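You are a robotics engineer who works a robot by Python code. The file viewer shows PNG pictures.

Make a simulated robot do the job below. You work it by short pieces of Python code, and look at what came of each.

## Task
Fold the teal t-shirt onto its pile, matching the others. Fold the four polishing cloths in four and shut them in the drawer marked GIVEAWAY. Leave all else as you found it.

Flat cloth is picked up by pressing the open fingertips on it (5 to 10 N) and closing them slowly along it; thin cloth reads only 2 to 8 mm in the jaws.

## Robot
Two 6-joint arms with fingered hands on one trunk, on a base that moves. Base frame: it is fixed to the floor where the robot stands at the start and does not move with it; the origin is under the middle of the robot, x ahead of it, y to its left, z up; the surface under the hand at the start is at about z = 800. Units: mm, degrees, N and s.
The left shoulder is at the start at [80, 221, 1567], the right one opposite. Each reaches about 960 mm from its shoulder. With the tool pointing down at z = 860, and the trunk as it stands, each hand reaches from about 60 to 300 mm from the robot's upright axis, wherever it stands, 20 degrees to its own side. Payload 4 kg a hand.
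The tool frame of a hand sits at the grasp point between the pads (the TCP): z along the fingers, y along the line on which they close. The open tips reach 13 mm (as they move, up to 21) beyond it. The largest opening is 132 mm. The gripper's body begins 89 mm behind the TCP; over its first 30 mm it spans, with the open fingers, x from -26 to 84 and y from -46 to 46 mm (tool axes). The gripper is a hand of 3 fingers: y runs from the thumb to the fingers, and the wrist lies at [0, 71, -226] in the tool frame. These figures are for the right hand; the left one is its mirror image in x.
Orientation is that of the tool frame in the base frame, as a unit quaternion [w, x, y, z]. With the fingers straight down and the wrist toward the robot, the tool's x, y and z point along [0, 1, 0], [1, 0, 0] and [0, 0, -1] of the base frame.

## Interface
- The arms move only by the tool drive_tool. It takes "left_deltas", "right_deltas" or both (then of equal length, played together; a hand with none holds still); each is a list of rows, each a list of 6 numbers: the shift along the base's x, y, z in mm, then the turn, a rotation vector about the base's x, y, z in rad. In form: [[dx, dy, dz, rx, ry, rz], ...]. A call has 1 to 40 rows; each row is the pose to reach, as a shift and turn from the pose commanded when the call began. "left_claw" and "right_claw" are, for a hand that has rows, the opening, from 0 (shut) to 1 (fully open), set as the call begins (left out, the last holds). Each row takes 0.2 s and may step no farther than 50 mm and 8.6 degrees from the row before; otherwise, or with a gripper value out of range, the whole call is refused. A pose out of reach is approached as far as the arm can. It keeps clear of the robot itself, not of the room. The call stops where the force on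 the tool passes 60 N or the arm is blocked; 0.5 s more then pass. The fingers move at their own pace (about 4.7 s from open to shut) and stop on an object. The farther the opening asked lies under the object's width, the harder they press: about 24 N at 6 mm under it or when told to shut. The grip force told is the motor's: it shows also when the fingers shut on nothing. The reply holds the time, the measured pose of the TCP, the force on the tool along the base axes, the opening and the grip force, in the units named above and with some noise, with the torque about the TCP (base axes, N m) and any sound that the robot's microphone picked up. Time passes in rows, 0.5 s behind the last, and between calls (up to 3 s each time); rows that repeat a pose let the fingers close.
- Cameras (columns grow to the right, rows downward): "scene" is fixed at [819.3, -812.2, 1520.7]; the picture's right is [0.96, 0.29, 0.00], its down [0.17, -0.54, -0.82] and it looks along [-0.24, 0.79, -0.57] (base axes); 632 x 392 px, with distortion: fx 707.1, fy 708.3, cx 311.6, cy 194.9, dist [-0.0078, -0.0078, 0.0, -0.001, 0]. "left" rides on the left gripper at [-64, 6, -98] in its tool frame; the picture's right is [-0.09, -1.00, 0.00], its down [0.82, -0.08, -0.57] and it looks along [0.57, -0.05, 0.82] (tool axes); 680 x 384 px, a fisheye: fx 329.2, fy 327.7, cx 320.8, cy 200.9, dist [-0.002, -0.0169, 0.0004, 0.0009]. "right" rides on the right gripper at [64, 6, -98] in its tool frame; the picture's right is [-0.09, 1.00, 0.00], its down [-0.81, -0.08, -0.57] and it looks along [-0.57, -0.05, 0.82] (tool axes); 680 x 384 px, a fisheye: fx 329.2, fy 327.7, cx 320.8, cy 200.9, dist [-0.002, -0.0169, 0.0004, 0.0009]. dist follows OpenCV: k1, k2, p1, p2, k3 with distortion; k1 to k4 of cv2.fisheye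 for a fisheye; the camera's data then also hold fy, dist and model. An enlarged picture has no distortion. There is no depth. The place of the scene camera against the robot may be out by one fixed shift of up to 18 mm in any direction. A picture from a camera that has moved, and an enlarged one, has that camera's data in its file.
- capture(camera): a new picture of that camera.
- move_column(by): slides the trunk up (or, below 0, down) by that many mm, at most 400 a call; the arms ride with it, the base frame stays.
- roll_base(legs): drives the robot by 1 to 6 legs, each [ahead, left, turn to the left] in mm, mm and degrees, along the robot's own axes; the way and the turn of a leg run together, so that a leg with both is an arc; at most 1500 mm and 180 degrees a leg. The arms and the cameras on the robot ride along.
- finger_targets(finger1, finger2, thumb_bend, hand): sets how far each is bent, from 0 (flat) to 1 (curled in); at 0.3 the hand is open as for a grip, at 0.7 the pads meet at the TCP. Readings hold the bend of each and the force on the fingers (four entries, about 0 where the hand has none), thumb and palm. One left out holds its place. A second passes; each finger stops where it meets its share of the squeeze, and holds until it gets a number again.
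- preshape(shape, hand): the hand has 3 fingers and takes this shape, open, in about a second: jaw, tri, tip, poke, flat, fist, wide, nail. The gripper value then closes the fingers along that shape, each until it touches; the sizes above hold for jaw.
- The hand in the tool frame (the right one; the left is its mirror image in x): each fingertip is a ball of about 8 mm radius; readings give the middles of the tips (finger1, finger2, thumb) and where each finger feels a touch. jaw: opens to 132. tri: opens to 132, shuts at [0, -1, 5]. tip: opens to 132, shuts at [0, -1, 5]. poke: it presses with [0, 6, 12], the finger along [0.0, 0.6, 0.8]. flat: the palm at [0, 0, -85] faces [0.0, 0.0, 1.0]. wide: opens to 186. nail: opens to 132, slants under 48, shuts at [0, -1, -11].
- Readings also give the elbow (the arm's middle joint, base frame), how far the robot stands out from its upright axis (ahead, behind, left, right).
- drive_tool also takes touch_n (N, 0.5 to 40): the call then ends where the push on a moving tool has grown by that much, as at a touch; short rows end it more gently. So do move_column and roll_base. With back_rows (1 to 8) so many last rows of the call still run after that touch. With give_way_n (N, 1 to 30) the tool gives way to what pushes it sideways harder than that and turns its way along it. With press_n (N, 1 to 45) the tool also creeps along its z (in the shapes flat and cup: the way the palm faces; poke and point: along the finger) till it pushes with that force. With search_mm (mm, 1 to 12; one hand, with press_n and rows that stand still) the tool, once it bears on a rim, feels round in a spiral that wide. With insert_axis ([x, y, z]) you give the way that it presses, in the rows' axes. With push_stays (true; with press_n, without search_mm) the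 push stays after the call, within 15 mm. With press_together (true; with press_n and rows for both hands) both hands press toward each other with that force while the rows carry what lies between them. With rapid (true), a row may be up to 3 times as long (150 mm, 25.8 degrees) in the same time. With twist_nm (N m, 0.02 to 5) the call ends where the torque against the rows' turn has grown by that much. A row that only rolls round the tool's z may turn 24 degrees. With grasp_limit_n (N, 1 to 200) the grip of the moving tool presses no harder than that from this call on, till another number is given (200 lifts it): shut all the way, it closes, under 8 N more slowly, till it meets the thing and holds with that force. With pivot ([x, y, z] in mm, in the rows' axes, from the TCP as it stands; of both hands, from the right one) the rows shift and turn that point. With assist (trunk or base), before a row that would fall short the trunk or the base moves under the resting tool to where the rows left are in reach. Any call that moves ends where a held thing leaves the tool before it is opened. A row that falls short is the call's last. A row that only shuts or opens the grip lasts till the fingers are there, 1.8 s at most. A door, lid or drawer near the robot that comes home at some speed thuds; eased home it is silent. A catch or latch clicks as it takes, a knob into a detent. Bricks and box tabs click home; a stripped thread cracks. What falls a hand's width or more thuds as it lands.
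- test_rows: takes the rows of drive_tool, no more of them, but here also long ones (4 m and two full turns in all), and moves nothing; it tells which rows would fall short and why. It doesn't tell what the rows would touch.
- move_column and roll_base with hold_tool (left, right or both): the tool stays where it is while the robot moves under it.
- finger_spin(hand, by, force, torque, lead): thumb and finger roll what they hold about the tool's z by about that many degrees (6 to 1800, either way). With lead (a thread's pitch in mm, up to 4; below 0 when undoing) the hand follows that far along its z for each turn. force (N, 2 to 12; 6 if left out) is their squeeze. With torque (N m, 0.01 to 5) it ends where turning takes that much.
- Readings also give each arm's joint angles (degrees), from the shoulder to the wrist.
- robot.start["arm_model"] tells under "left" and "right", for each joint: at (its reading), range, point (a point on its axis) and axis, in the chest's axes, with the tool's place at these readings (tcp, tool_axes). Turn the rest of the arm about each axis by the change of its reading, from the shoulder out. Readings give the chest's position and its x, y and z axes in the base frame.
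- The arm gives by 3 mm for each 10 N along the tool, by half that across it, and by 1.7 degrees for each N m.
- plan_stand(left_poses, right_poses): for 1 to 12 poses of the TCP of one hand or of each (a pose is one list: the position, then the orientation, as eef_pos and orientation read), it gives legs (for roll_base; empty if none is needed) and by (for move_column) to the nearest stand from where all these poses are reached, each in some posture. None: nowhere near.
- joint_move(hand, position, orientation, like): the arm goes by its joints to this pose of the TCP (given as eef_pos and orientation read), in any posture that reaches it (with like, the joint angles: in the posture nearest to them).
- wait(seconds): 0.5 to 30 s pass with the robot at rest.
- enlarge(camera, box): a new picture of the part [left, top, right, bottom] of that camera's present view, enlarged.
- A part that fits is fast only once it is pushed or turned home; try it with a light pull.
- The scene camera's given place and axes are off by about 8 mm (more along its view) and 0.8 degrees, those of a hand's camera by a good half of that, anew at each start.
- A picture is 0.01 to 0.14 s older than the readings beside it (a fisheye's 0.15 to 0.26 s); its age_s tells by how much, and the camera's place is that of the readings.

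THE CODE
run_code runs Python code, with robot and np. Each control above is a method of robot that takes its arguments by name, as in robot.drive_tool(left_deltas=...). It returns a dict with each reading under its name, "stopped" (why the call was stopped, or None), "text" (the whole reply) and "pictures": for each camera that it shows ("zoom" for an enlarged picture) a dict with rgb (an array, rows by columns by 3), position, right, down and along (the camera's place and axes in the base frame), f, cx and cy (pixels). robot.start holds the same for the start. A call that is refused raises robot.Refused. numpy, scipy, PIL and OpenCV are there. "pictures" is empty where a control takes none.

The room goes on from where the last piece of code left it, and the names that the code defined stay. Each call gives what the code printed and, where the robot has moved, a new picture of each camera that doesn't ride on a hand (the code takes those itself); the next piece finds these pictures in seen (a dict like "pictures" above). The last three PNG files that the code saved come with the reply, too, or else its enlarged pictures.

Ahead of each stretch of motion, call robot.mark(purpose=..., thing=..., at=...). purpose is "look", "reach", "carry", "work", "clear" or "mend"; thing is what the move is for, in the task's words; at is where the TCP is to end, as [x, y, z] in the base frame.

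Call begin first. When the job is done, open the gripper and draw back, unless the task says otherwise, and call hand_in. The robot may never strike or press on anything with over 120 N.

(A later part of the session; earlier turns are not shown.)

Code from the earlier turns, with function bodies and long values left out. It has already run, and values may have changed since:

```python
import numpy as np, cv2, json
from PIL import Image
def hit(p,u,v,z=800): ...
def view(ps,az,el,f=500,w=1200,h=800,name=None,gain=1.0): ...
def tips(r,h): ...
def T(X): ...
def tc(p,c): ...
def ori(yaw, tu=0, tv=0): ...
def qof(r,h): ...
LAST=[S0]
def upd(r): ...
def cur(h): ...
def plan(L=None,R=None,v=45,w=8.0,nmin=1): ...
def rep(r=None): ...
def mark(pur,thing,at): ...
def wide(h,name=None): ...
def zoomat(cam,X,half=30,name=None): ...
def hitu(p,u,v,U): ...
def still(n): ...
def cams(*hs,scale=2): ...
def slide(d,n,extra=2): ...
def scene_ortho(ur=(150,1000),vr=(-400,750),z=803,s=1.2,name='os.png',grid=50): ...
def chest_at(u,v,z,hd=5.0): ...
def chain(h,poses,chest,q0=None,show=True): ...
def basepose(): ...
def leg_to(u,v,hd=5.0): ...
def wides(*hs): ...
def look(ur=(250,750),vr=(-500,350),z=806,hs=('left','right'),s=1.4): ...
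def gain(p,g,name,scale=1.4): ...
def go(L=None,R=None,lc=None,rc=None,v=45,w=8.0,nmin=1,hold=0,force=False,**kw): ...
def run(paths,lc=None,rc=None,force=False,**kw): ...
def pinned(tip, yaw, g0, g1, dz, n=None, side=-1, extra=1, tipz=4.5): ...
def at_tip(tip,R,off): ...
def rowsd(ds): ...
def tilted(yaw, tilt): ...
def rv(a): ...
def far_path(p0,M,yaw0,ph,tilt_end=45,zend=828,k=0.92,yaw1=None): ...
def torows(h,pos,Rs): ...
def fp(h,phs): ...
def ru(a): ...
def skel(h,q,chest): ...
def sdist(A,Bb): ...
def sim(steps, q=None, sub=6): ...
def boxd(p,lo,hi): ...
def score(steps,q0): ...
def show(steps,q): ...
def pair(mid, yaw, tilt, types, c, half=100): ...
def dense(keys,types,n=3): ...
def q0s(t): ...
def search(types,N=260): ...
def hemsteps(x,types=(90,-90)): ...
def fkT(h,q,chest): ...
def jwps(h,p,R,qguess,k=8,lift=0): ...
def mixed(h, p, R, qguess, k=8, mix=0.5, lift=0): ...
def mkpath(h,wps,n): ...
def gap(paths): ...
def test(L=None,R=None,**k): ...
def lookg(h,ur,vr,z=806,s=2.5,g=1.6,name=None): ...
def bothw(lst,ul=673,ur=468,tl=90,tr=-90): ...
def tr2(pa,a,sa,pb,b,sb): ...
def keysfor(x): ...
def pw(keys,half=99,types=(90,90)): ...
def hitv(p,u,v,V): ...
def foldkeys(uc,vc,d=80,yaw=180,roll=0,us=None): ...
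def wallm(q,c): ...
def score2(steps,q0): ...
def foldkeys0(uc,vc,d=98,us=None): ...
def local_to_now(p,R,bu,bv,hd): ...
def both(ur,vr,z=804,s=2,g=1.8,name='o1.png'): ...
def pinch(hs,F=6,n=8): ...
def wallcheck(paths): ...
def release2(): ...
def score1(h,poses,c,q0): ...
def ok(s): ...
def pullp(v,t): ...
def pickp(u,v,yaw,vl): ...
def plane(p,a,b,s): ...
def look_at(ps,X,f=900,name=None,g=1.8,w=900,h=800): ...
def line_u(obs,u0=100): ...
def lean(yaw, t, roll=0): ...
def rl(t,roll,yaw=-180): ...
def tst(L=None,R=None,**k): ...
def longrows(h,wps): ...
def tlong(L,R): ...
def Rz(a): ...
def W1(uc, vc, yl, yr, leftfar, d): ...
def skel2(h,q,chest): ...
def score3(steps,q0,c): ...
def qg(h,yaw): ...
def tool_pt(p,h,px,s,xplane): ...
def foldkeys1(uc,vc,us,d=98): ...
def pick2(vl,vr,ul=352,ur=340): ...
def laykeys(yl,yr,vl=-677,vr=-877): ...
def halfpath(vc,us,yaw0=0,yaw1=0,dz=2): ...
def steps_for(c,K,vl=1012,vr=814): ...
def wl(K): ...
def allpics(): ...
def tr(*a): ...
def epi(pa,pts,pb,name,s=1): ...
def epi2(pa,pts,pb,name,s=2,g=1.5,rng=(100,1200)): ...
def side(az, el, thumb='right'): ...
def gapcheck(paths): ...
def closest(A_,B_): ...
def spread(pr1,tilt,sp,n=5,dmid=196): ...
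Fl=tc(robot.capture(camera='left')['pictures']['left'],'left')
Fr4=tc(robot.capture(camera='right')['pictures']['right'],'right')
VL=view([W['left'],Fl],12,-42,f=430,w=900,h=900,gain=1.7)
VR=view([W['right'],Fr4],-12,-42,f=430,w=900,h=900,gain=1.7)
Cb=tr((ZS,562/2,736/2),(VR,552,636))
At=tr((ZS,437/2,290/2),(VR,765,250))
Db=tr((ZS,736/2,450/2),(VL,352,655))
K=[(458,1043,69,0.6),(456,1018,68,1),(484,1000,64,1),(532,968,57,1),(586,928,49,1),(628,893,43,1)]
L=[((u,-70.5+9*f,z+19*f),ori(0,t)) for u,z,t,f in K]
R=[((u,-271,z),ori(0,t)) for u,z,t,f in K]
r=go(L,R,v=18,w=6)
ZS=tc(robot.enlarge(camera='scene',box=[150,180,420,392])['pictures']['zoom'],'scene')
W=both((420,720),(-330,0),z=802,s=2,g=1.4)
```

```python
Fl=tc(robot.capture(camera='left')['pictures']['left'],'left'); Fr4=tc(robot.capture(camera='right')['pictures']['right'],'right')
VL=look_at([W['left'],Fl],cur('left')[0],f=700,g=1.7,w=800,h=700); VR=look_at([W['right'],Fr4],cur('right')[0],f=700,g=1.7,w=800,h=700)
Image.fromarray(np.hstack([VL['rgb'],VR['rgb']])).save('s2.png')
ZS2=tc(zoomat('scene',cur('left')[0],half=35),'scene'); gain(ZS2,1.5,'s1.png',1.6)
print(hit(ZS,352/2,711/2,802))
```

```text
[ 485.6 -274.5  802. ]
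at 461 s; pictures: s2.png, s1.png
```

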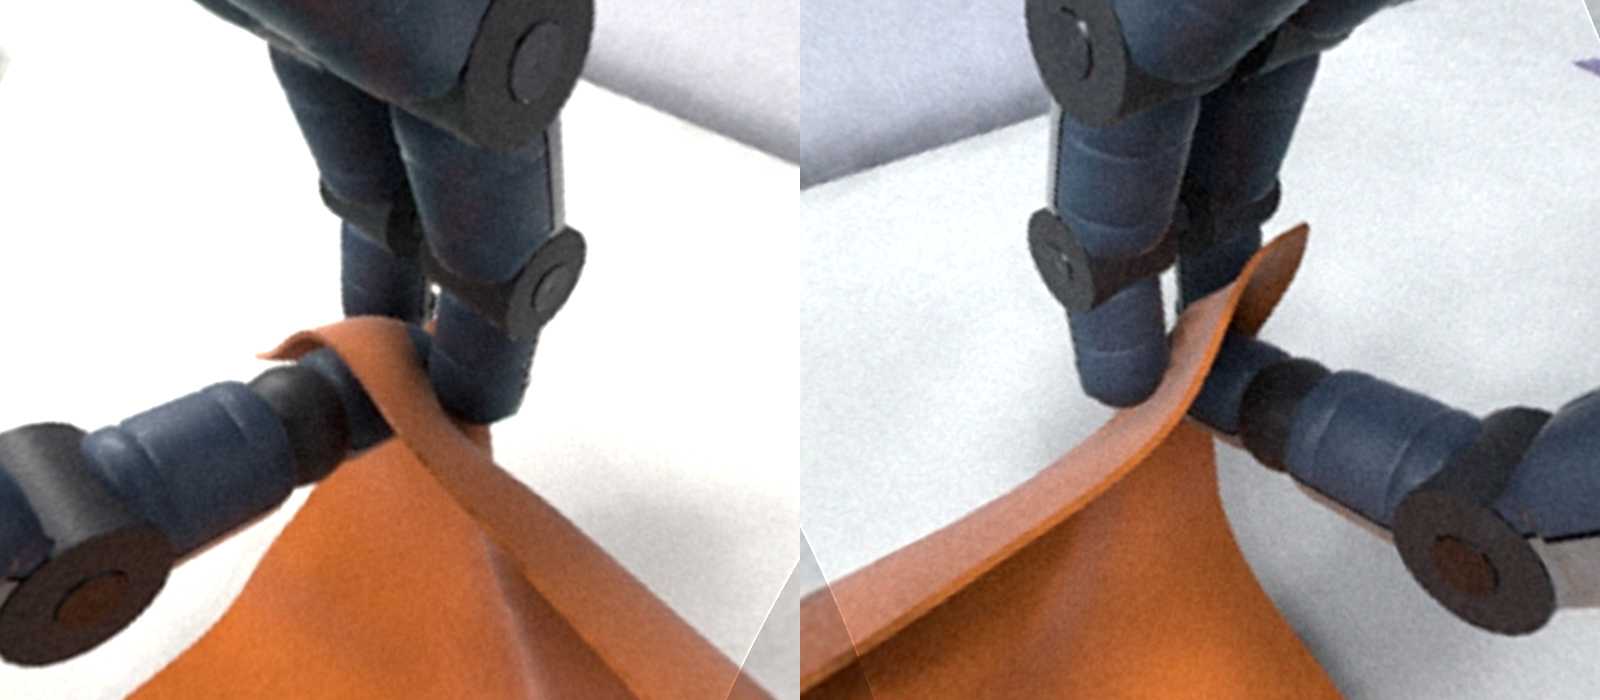

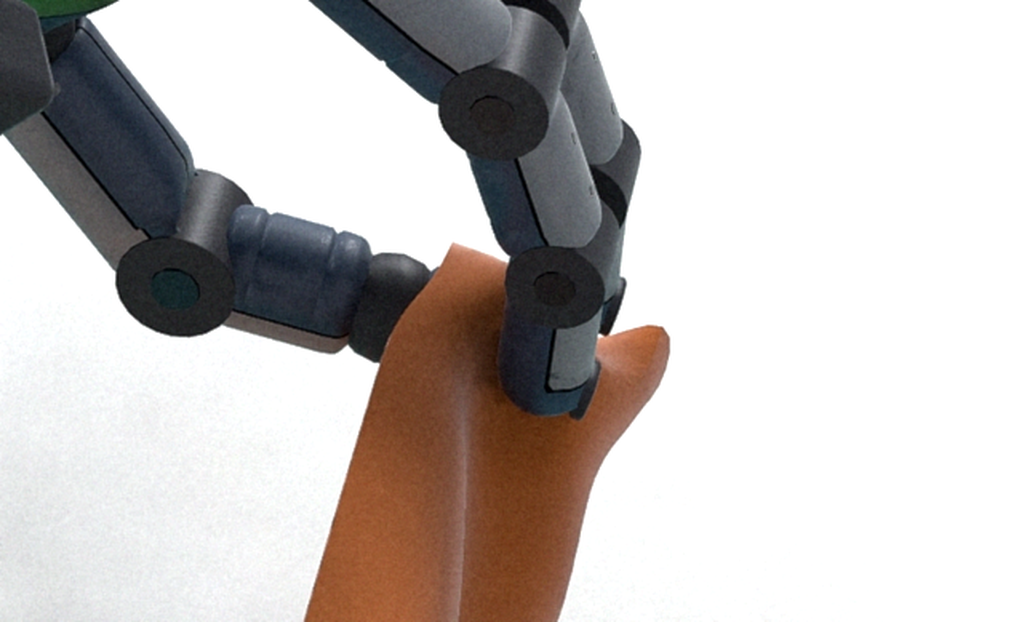

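```python
Bt=tr((VL,258,357),(ZS2,453/1.6,243/1.6)); pl,Rl=cur('left'); print('left corner in tool',(Rl.T@(Bt-pl)).round(1))
pr,Rr=cur('right'); print('right corner in tool (earlier)',(ori(0,68).T@(At-np.array([479.5,-270.8,1061.7]))).round(1), 'now at', (hitv(VR,506,224,-281)).round(1),(Rr.T@(hitv(VR,506,224,-281)-pr)).round(1))
```

```text
[614.  -40.1 907.1] [2.3 2.3]
left corner in tool [ 20.4 -13.3  -6.9]
right corner in tool (earlier) [-10.5   7.5 -26.5] now at [ 617.5 -281.   917.9] [-11.    8.7 -25.9]
at 461 s; pictures: none, as the robot has not moved
```

```python
L=[((590,-55,906),ori(0,44)),((551,-50,886),ori(0,45)),((521,-48,856),ori(0,45)),((503,-47.5,829),ori(0,45))]
R=[((595,-266,891),ori(0,44)),((562,-263,876),ori(0,45)),((535,-261.5,852),ori(0,45)),((517,-261.5,829),ori(0,45))]
L=[(p,R_,i+1) for i,(p,R_) in enumerate(L)]; R=[(p,R_,i+1) for i,(p,R_) in enumerate(R)]
mark('work','orange polishing cloth',R[-1][0])
r=go(L,R,v=16,w=6); print(r['left_fingertips'],r['right_fingertips'])
ZS=tc(robot.enlarge(camera='scene',box=[150,180,420,392])['pictures']['zoom'],'scene'); gain(ZS,1.3,'s1.png',2)
W=both((420,720),(-330,0),z=804,s=2,g=1.4)
```

```text
t 464.5 stopped None base [76.4, -190.4, 4.6] chest [71.8, -186.8, 1515.6]
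  left [503.  -48.  829.3] y ['0.71', '0.01', '0.71'] z ['0.71', '-0.00', '-0.71'] F [0.1, -1.9, 2.5] gap 0.0 grip 15.8 q [-16. -15.  94.  -1. -74.  16.]
  right [ 516.6 -261.8  828.7] y ['0.71', '-0.00', '0.70'] z ['0.70', '-0.00', '-0.71'] F [-0.9, 0.2, -0.4] gap 0.0 grip 15.2 q [-29.  -8.  88.  -2. -75.  30.]
[[-12.5, 4.8, 5.7], [11.8, 4.9, 7.0], [0.4, -3.7, 4.6]] [[11.9, 6.4, 5.7], [-12.3, 4.6, 5.8], [-0.5, -3.3, 5.0]]
at 464 s; pictures: scene, s1.png, o1.png
```

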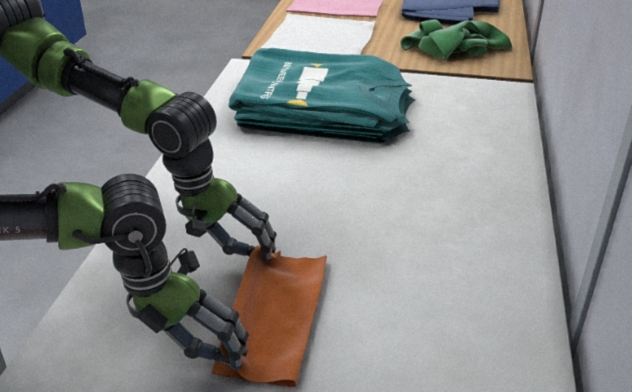

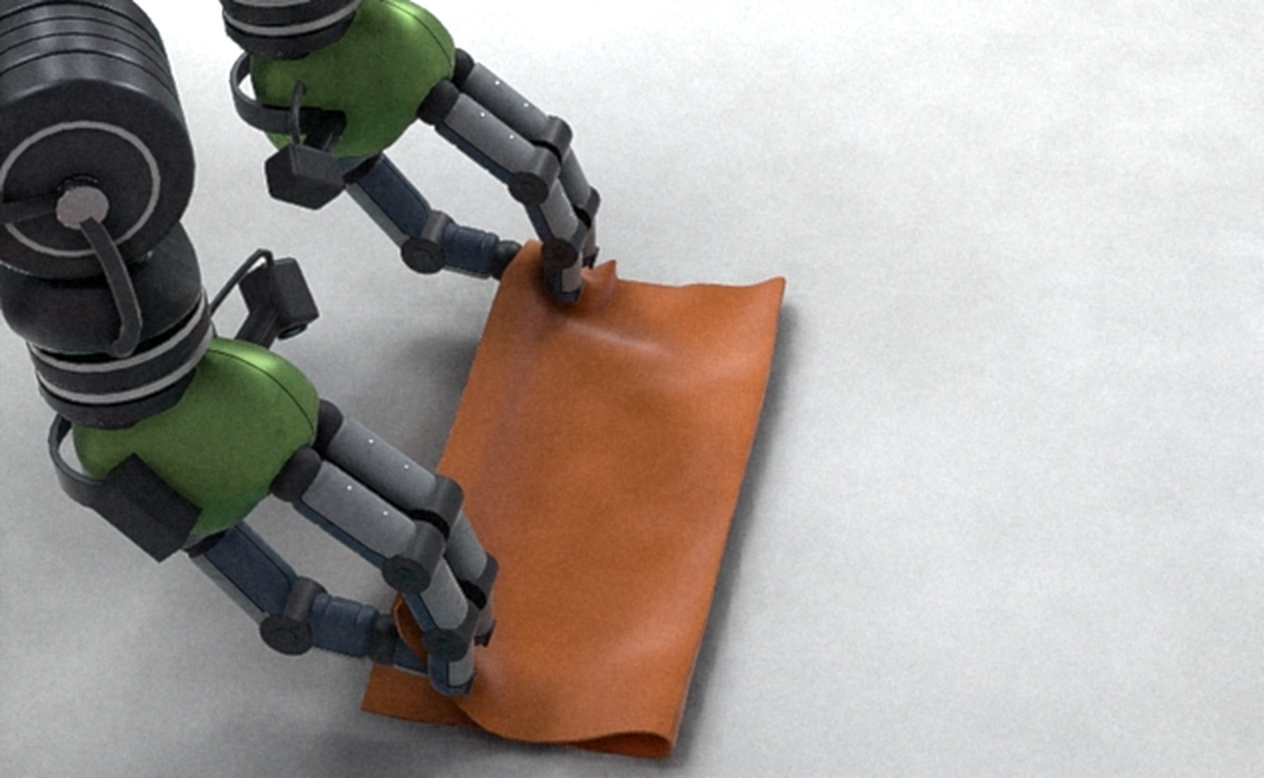

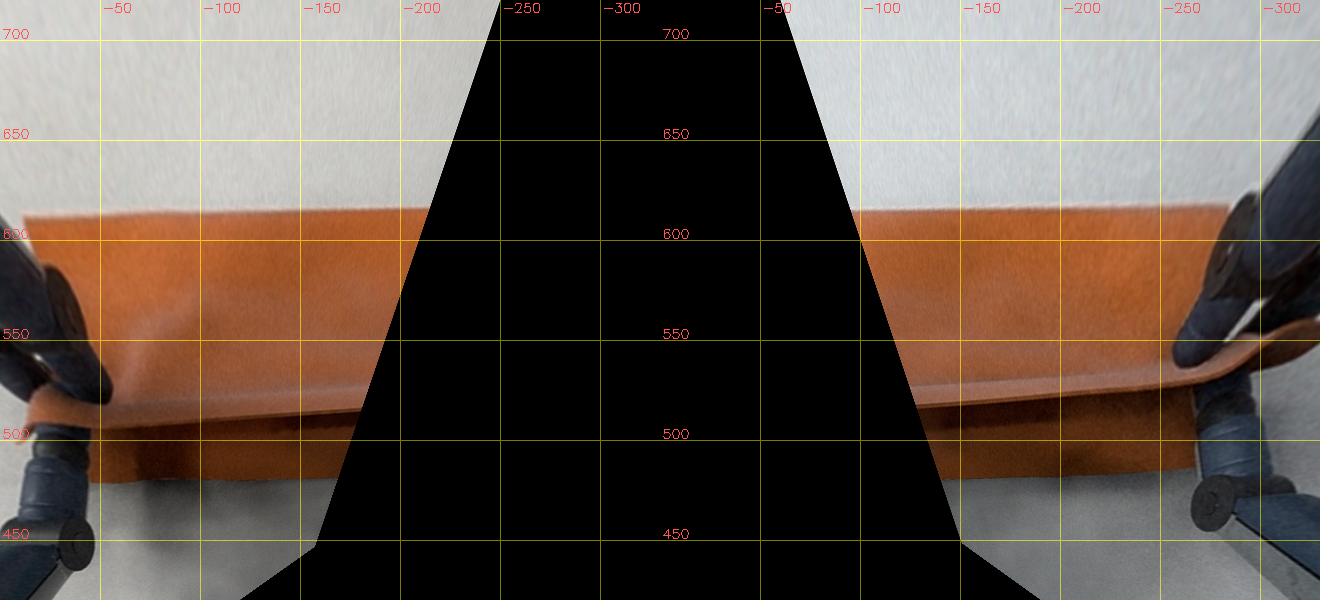

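```python
pl,_=cur('left'); pr,_=cur('right')
K=[([-1.5,0,3],43,2),([-8,0,5],39,4),([-24,0,8],35,5.5),([-42,0,22],33,7),([-52,0,55],33,8.5)]
mark('clear','orange polishing cloth',pr+K[-1][0])
go([(pl+d,ori(0,t),s) for d,t,s in K],[(pr+d,ori(0,t),s) for d,t,s in K],lc=0.22,rc=0.22,nmin=9)
ZS=tc(robot.enlarge(camera='scene',box=[170,230,380,392])['pictures']['zoom'],'scene'); gain(ZS,1.3,'s1.png',2)
W=both((420,680),(-330,0),z=806,s=2,g=1.4)
```

```text
t 466.8 stopped None base [76.4, -190.4, 4.6] chest [71.8, -186.8, 1515.6]
  left [450.9 -48.3 884.7] y ['0.84', '-0.00', '0.54'] z ['0.54', '-0.00', '-0.84'] F [-0.2, -0.4, 1.4] gap 29.2 grip 0.1 q [-17. -18. 108.   2. -97.  17.]
  right [ 464.5 -262.1  884.1] y ['0.84', '0.00', '0.55'] z ['0.55', '0.00', '-0.84'] F [-0.3, -0.5, -0.3] gap 30.9 grip 0.1 q [-30. -11. 103.   3. -98.  30.]
at 467 s; pictures: scene, s1.png, o1.png
```

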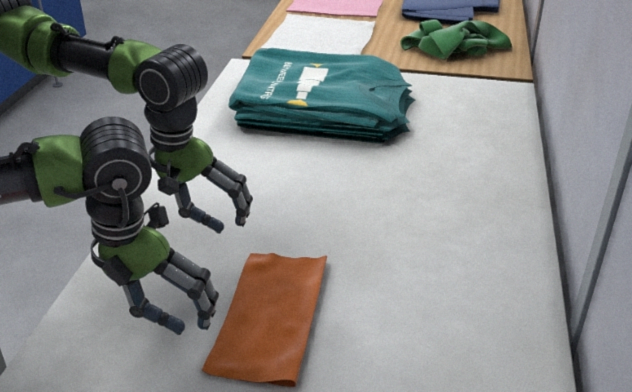

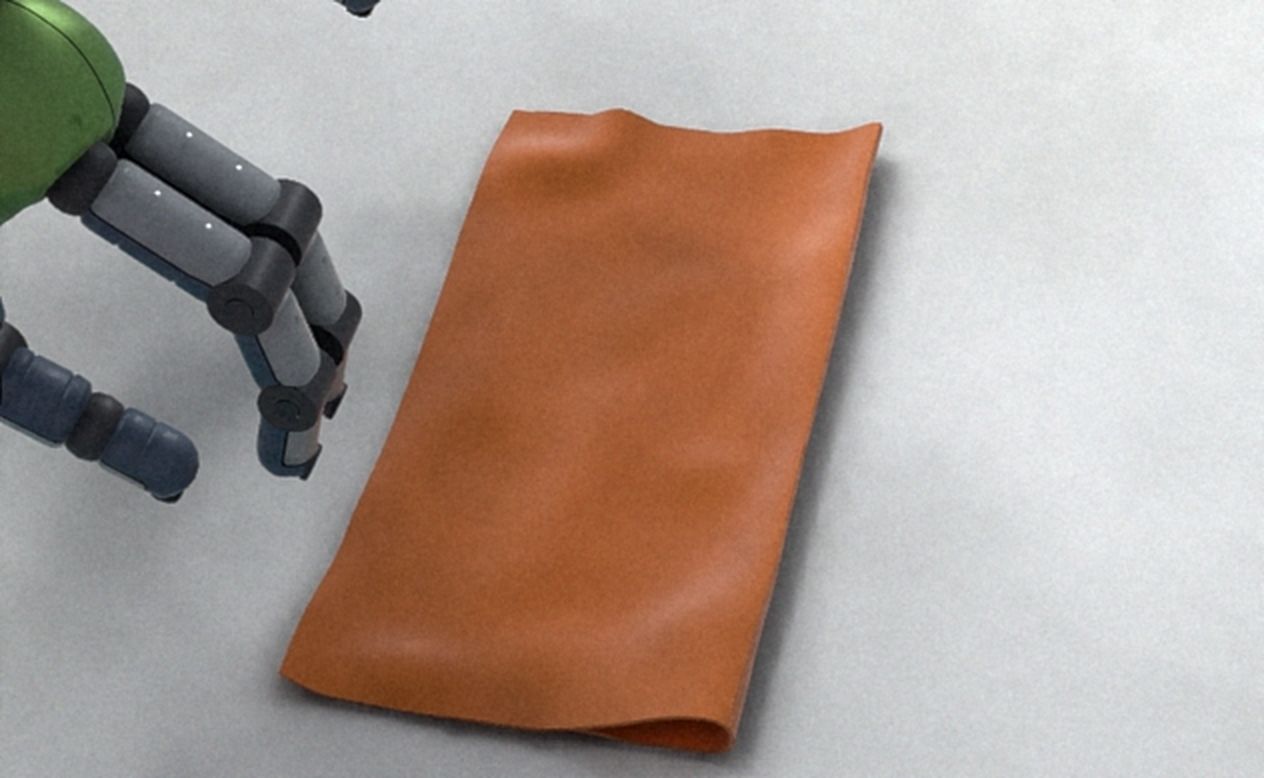

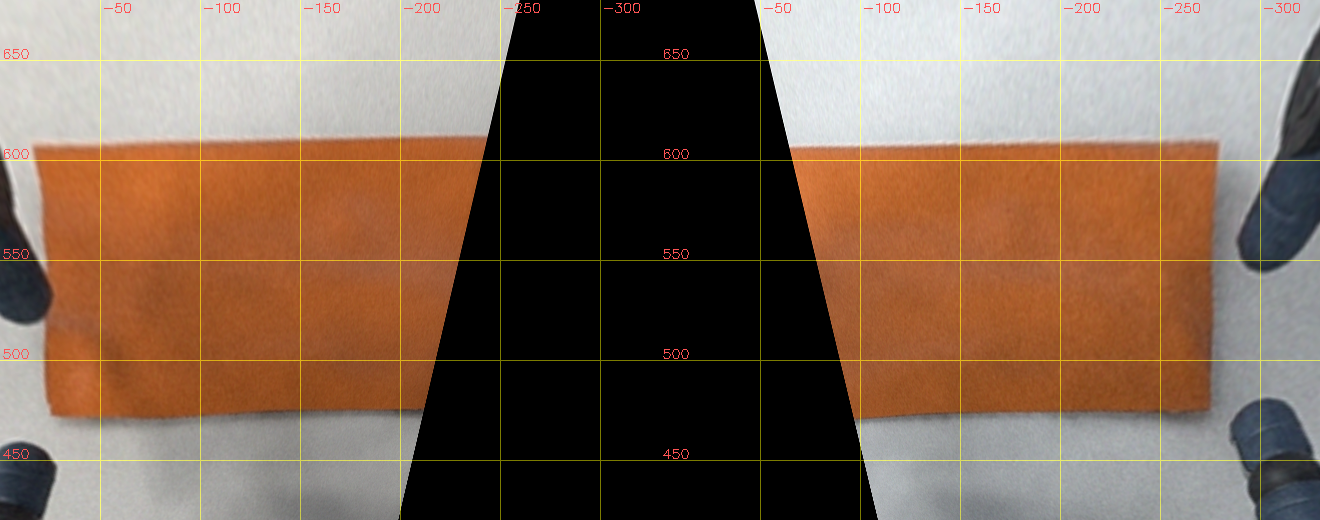

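```python
c2=chest_at(59,-305,1515)
qL=qof(LAST[0],'left'); qR=qof(LAST[0],'right')
print('approach'); q=chain('left',[((470,-180,885),ori(-25,26)),((505,-225,870),ori(-55,16)),((535,-262,845),ori(-85,4,3)),((540,-267,816),ori(-90,0,4))],c2,qL); q1=q
qr_=chain('right',[((450,-520,940),ori(0,45))],c2,qR); print('gap',sdist(skel('left',q1,c2),skel('right',qr_,c2)))
print('fold'); q=chain('left',[((540,-245,860),ori(-90,0,-12)),((540,-190,905),ori(-90,0,-30)),((540,-130,905),ori(-90,0,-40)),((540,-75,865),ori(-90,0,-45)),((540,-48,832),ori(-90,0,-45)),((540,-30,818),ori(-90,0,-4)),((520,-60,900),ori(-70,20,-15)),((480,-120,960),ori(-30,40,-10)),((440,-230,960),ori(0,48))],c2,q)
c3=chest_at(-225,-715,1515); print('drawer')
q=chain('left',[((160,-640,960),ori(0,48)),((185,-677,860),ori(0,30)),((185,-677,800),ori(0,22)),((150,-677,740),ori(0,22)),((115,-677,705),ori(0,25))],c3,q)
qr_=chain('right',[((166,-930,940),ori(0,45))],c3,qR); print('gap',sdist(skel('left',q,c3),skel('right',qr_,c3)))
```

```text
approach
   left [ 470 -180  885] [ -23.   -9.  102.  -11. -109.   -0.] e 0 m 6 elbow [ 113.  -75. 1139.] wrist [ 429. -210. 1116.]
   left [ 505 -225  870] [ -30.    3.   85.  -24. -112.  -25.] e 0 m 3 elbow [ 186. -113. 1143.] wrist [ 482. -283. 1098.]
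   left [ 535 -262  845] [ -34.   16.   63.  -35. -104.  -51.] e 0 m 11 elbow [ 251. -162. 1166.] wrist [ 525. -344. 1067.]
   left [ 540 -267  816] [-34.  22.  49. -36. -98. -53.] e 0 m 17 elbow [ 280. -181. 1182.] wrist [ 540. -353. 1036.]
   right [ 450 -520  940] [ -2. -27. 121.  -0. -89.   2.] e 0 m 26 elbow [  -3. -530. 1164.] wrist [ 341. -520. 1150.]
gap 98.91512870275602
fold
   left [ 540 -245  860] [-24.  10.  76. -26. -98. -67.] e 0 m 17 elbow [ 231. -128. 1154.] wrist [ 540. -267. 1096.]
   left [ 540 -190  905] [ -8.   4.  91. -10. -96. -83.] e 0 m 19 elbow [ 199.  -93. 1144.] wrist [ 540. -138. 1136.]
   left [ 540 -130  905] [  6.   4.  89.  -0. -93. -96.] e 0 m 22 elbow [ 199.  -77. 1144.] wrist [ 540.  -39. 1123.]
   left [540 -75 865] [  16.    7.   76.    5.  -85. -107.] e 0 m 30 elbow [ 217.  -60. 1149.] wrist [ 540.   35. 1075.]
   left [540 -48 832] [  20.   10.   67.    5.  -79. -111.] e 0 m 36 elbow [ 234.  -49. 1154.] wrist [ 540.   62. 1042.]
   left [540 -30 818] [ -0.   6.  74. -36. -82. -84.] e 0 m 33 elbow [ 210.  -84. 1146.] wrist [ 540.  -85. 1048.]
   left [520 -60 900] [  3.  -8. 103. -22. -89. -69.] e 0 m 26 elbow [ 120.  -85. 1139.] wrist [ 463.  -66. 1130.]
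   left [ 480 -120  960] [ -7. -20. 121. -10. -97. -21.] e 0 m 18 elbow [  40.  -72. 1151.] wrist [ 380. -115. 1175.]
   left [ 440 -230  960] [-38. -23. 120.  -5. -92.  38.] e 0 m 23 elbow [  50.  -17. 1154.] wrist [ 320. -230. 1164.]
drawer
   left [ 160 -640  960] [-38. -22. 120.  -5. -92.  37.] e 0 m 23 elbow [-233. -430. 1153.] wrist [  40. -640. 1164.]
   left [ 185 -677  860] [-33.  -6.  95.   6. -97.  33.] e 0 m 18 elbow [-153. -492. 1139.] wrist [ 133. -677. 1091.]
   left [ 185 -677  800] [-30.  -0.  79.   9. -94.  30.] e 0 m 21 elbow [-118. -513. 1140.] wrist [ 166. -677. 1036.]
   left [ 150 -677  740] [-33.  -1.  69.  10. -83.  31.] e 0 m 32 elbow [-122. -512. 1140.] wrist [ 131. -677.  976.]
   left [ 115 -677  705] [-38.  -3.  64.  10. -73.  34.] e 0 m 42 elbow [-137. -504. 1139.] wrist [  84. -677.  939.]
   right [ 166 -930  940] [ -2. -27. 121.  -0. -89.   2.] e 0 m 26 elbow [-287. -940. 1164.] wrist [  57. -930. 1150.]
gap 125.1748709675928
at 467 s; pictures: none, as the robot has not moved
```

```python
mark('reach','orange polishing cloth',(540,-267,816))
r=upd(robot.roll_base(legs=[leg_to(59,-305,5)])); print(basepose())
L=[((505,-222,872),ori(-50,19)),((534,-260,848),ori(-83,5,3)),((540,-267,832),ori(-90,0,4))]
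R=[((452,-460,915),ori(0,40)),((450,-520,940),ori(0,45))]
print(tst(L,R,v=30)); rows,paths=plan(L,R,30,8); gm=gapcheck(paths); print(gm); assert gm>10
go(L,R,lc=0.21,rc=0.3,v=30)
Wl,Fl=lookg('left',(450,630),(-330,-170),z=805,s=4,g=1.4,name='o1.png')
ZS=tc(robot.enlarge(camera='scene',box=[170,280,340,392])['pictures']['zoom'],'scene'); gain(ZS,1.3,'s1.png',2)
```

```text
(array([  52., -303.]), 5.3)
every row is in reach
37.27555324593966
t 472.3 stopped None base [78.2, -297.3, 5.3] chest [81.6, -299.0, 1515.6]
  left [ 540.  -268.1  832. ] y ['0.00', '-1.00', '-0.07'] z ['0.00', '0.07', '-1.00'] F [0.0, -0.2, 0.5] gap 27.6 grip 0.2 q [ -34.   21.   54.  -36. -101.  -55.]
  right [ 449.7 -521.5  939.8] y ['0.71', '-0.00', '0.71'] z ['0.71', '0.00', '-0.71'] F [-1.0, -0.4, -0.3] gap 40.6 grip 0.0 q [ -1. -28. 121.  -0. -88.   1.]
at 472 s; pictures: scene, o1.png, s1.png
```

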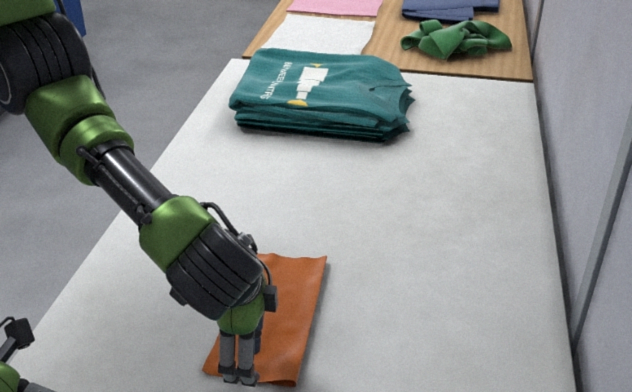

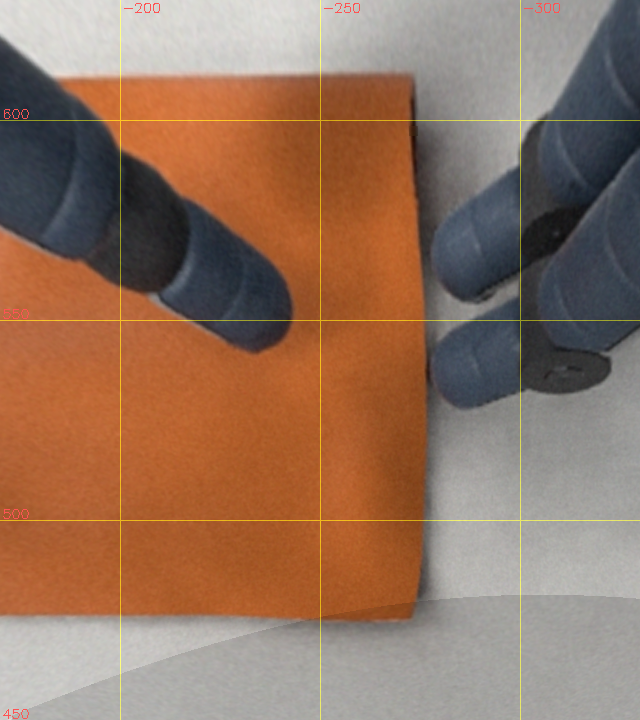

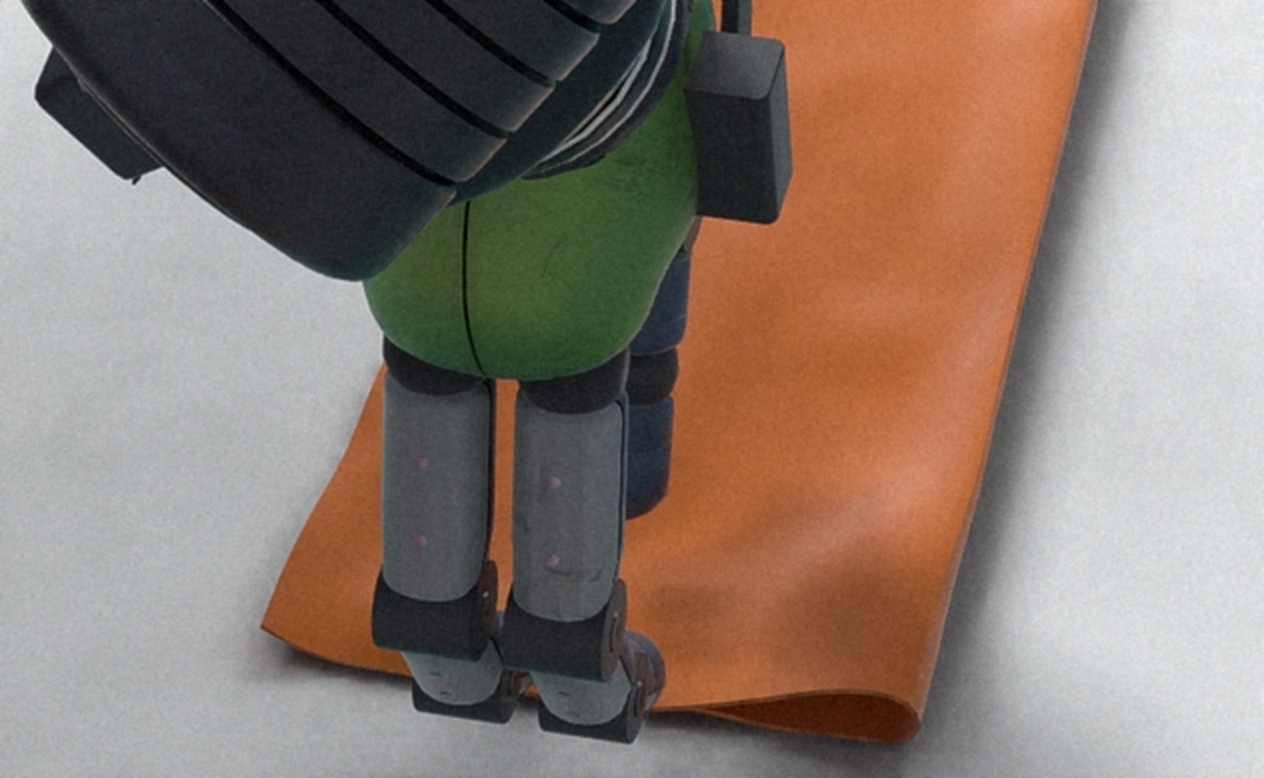

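```python
go([((543,-265,816),ori(-90,0,2))],None,v=8)
r=upd(robot.drive_tool(left_deltas=still(4),press_n=5.5)); print(r['left_ft_force'],cur('left')[0],T(tips(r,'left')).round(1).tolist())
r=upd(robot.drive_tool(left_deltas=slide([0,13,0],5,2),left_claw=0,press_n=5,grasp_limit_n=15)); rep(r); print(r['left_fingertips'])
ZS=tc(robot.enlarge(camera='scene',box=[170,280,340,392])['pictures']['zoom'],'scene'); gain(ZS,1.3,'s1.png',2)
Wl=tc(wide('left'),'left'); Fl=tc(robot.capture(camera='left')['pictures']['left'],'left')
VL=look_at([Wl,Fl],cur('left')[0],f=600,g=1.6,w=900,h=800,name='s2.png')
```

```text
t 473.5 stopped None base [78.2, -297.3, 5.3] chest [81.8, -299.0, 1515.6]
  left [ 542.8 -265.2  816.1] y ['0.00', '-1.00', '-0.04'] z ['-0.00', '0.04', '-1.00'] F [0.6, -0.1, 0.1] gap 27.6 grip 0.0 q [-33.  21.  51. -35. -97. -54.]
  right [ 450.  -521.5  939.8] y ['0.71', '-0.00', '0.71'] z ['0.71', '-0.00', '-0.71'] F [-1.1, -0.4, -0.3] gap 40.6 grip 0.0 q [ -1. -28. 121.  -0. -88.   1.]
[-1.5, -0.3, 6.1] [ 543.1 -266.5  814.7] [[530.9, -287.4, 809.2], [554.8, -286.1, 808.3], [542.9, -243.1, 811.9]]
t 476.5 stopped None base [78.2, -297.3, 5.3] chest [81.2, -299.5, 1515.7]
  left [ 544.5 -253.8  815.7] y ['0.00', '-1.00', '-0.03'] z ['-0.00', '0.03', '-1.00'] F [0.9, -1.8, 6.3] gap 0.0 grip 14.8 q [-31.  20.  52. -35. -96. -55.]
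  right [ 449.9 -521.8  939.7] y ['0.71', '-0.00', '0.71'] z ['0.71', '-0.00', '-0.71'] F [-1.2, -0.1, 0.0] gap 40.6 grip 0.1 q [ -1. -28. 121.  -0. -88.   1.]
[[-11.6, 5.7, 5.8], [12.4, 5.4, 6.6], [0.3, -9.6, 5.5]]
at 477 s; pictures: scene, s1.png, s2.png
```

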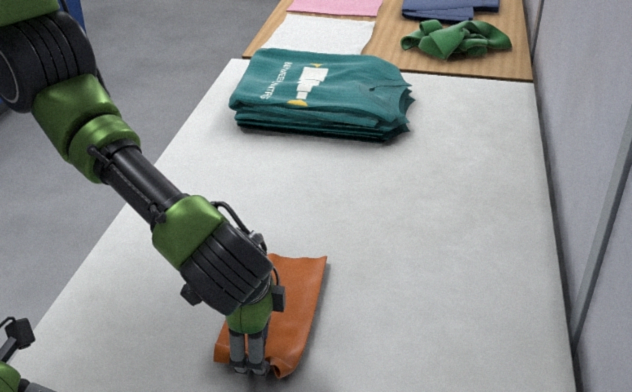

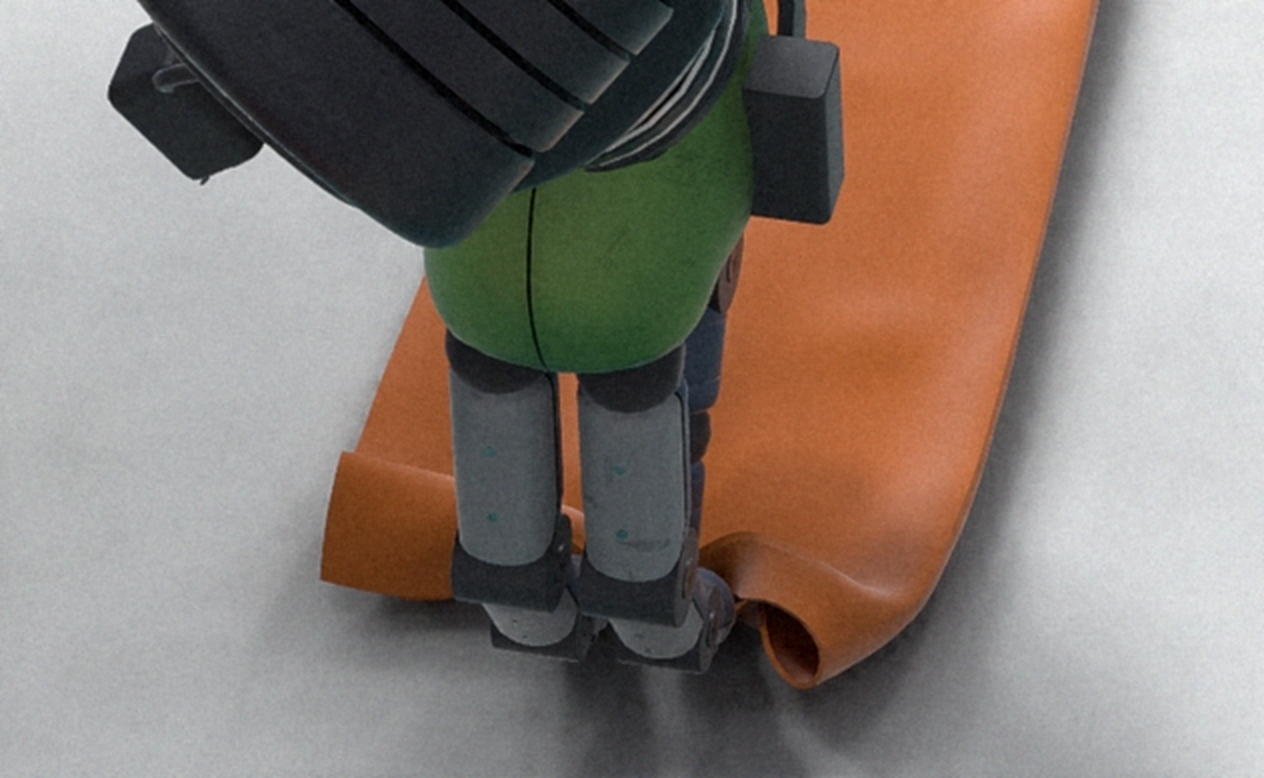

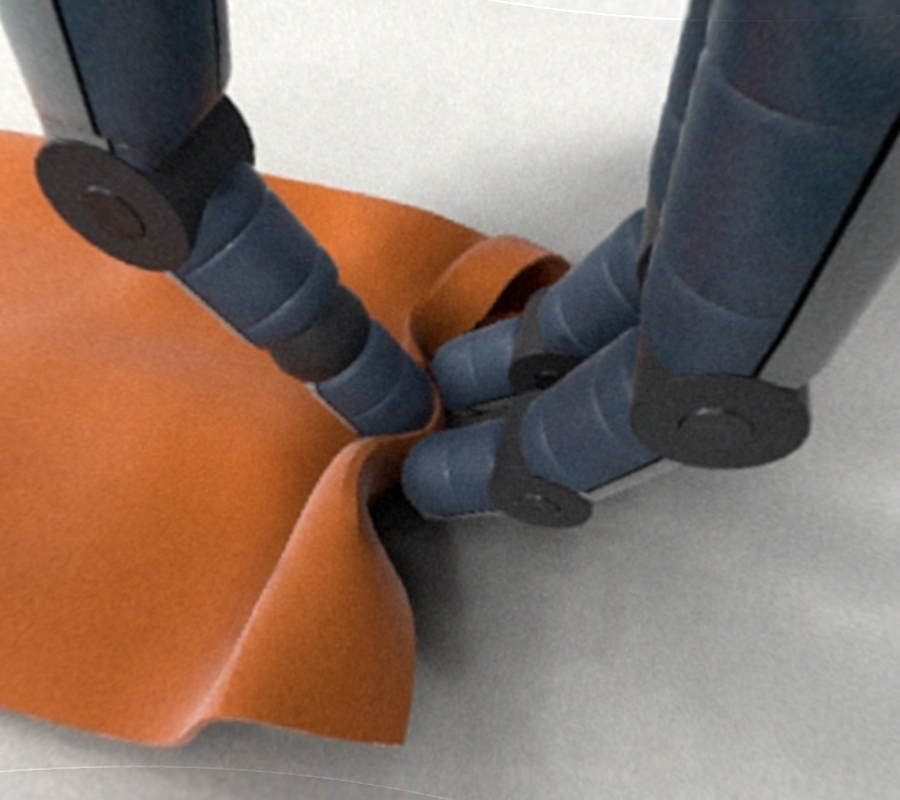

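```python
K=[(544,-240,850,-10),(543.5,-203,887,-24),(543,-150,902,-34),(542.5,-101,890,-41),(542,-67,861,-45),(542,-51,834,-45)]
L=[((u,v,z),ori(-90,0,t)) for u,v,z,t in K]
mark('work','orange polishing cloth',L[-1][0])
r=go(L,None,v=18,w=6); print(r['left_fingertips'])
ZS=tc(robot.enlarge(camera='scene',box=[190,210,360,340])['pictures']['zoom'],'scene'); gain(ZS,1.3,'s1.png',2)
Wl,Fl=lookg('left',(440,640),(-200,20),z=808,s=4,g=1.4,name='o1.png')
VL=look_at([Wl,Fl],cur('left')[0],f=500,g=1.6,w=900,h=800,name='s2.png')
```

```text
t 481.7 stopped None base [78.2, -297.3, 5.3] chest [81.7, -297.6, 1515.6]
  left [540.  -48.8 830.8] y ['-0.01', '-0.71', '0.70'] z ['-0.00', '-0.70', '-0.71'] F [2.4, -1.0, -1.8] gap 0.0 grip 15.2 q [  19.   10.   67.    5.  -79. -111.]
  right [ 450.  -520.6  939.9] y ['0.71', '0.00', '0.71'] z ['0.71', '-0.00', '-0.71'] F [-0.7, -0.1, -0.5] gap 40.6 grip 0.0 q [ -1. -28. 121.  -0. -88.   1.]
[[-12.0, 4.7, 4.8], [12.5, 4.0, 6.4], [-0.2, -7.3, 3.0]]
at 482 s; pictures: scene, s1.png, o1.png, s2.png
```

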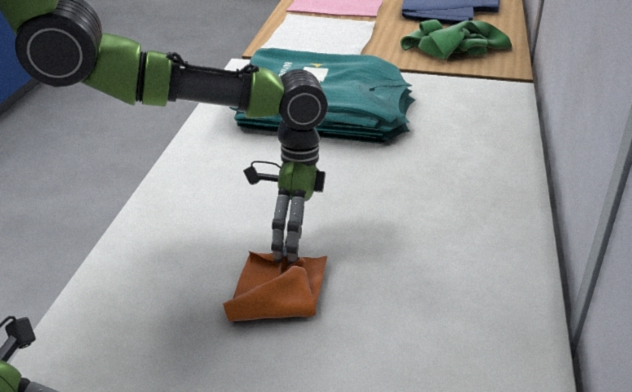

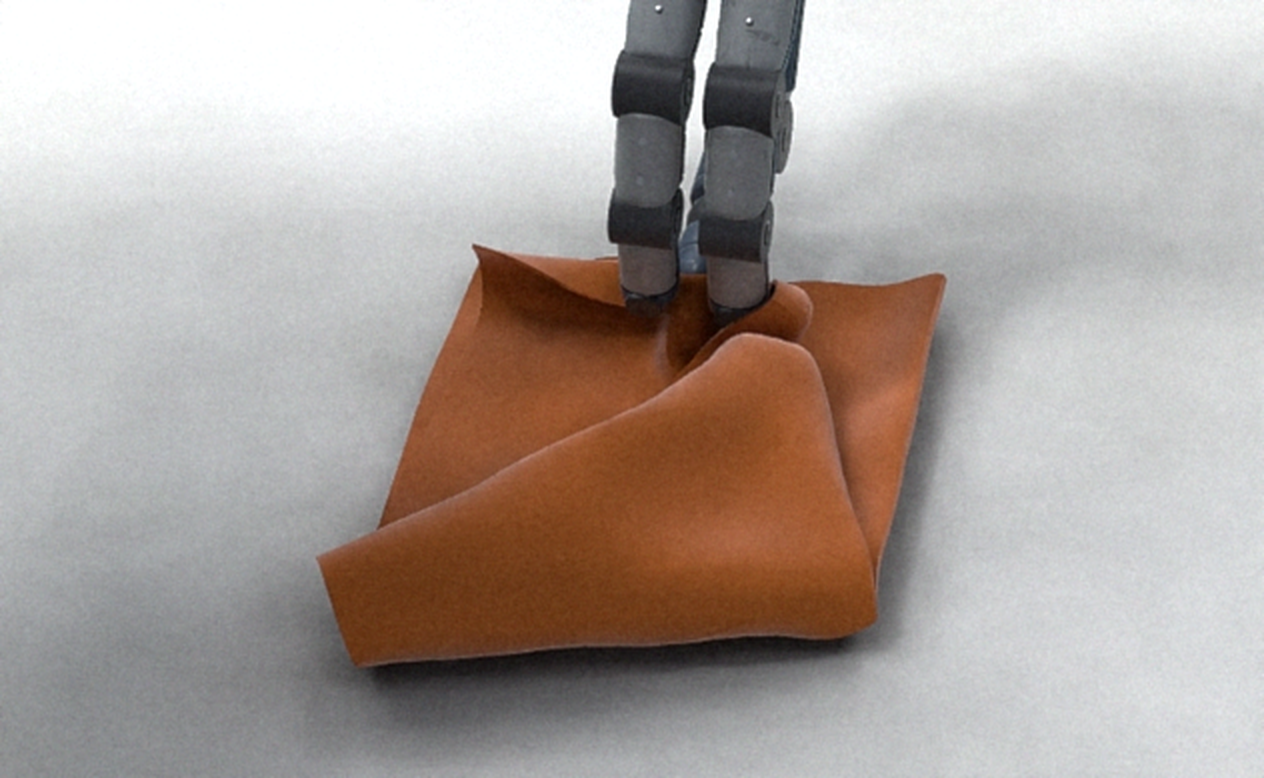

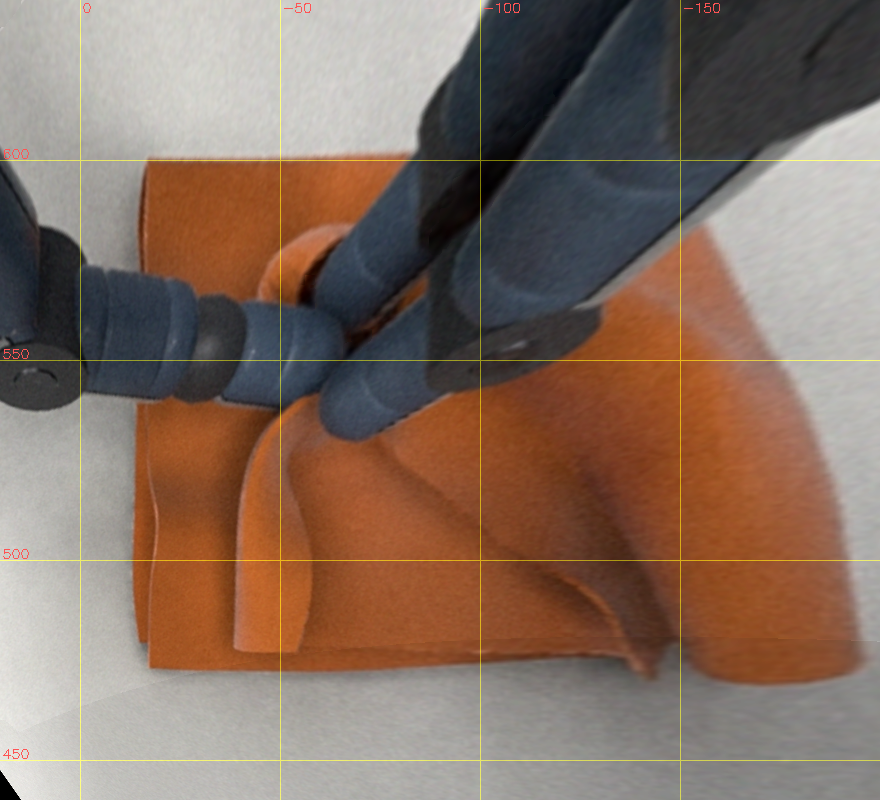

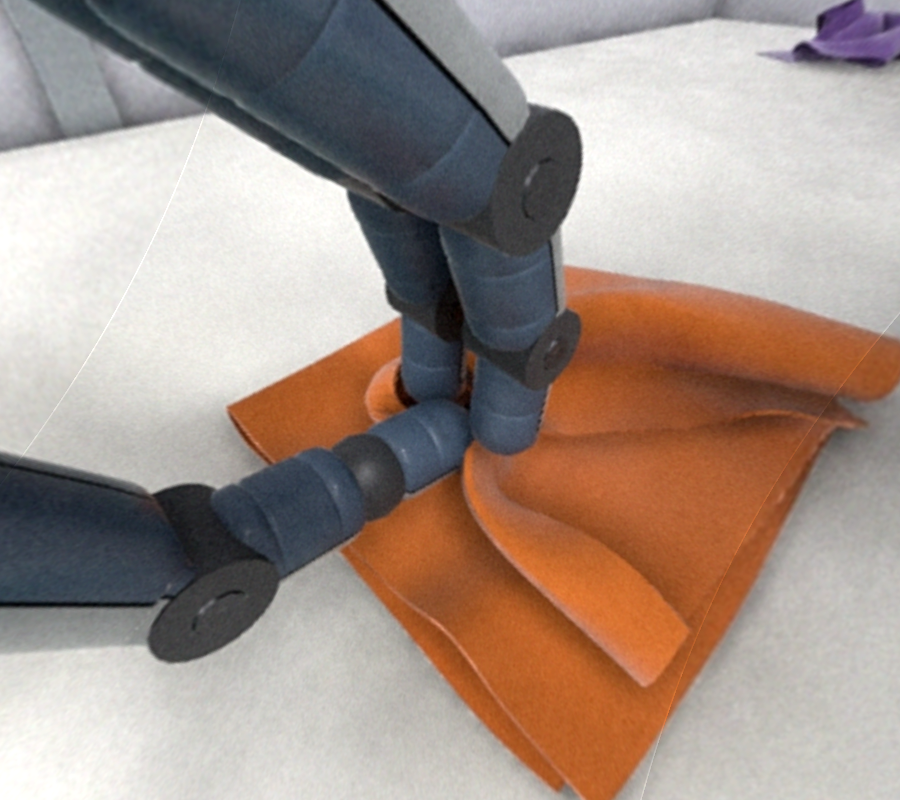

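```python
Z1=tc(zoomat('left',[490,-135,815],half=75),'left')
look_at([Wl,Fl,Z1],[500,-130,815],f=1000,g=1.7,w=1100,h=800,name='s1.png')
ZS=tc(zoomat('scene',[530,-120,815],half=55),'scene'); gain(ZS,1.5,'s2.png',2)
```

```text
at 482 s; pictures: s1.png, s2.png
```

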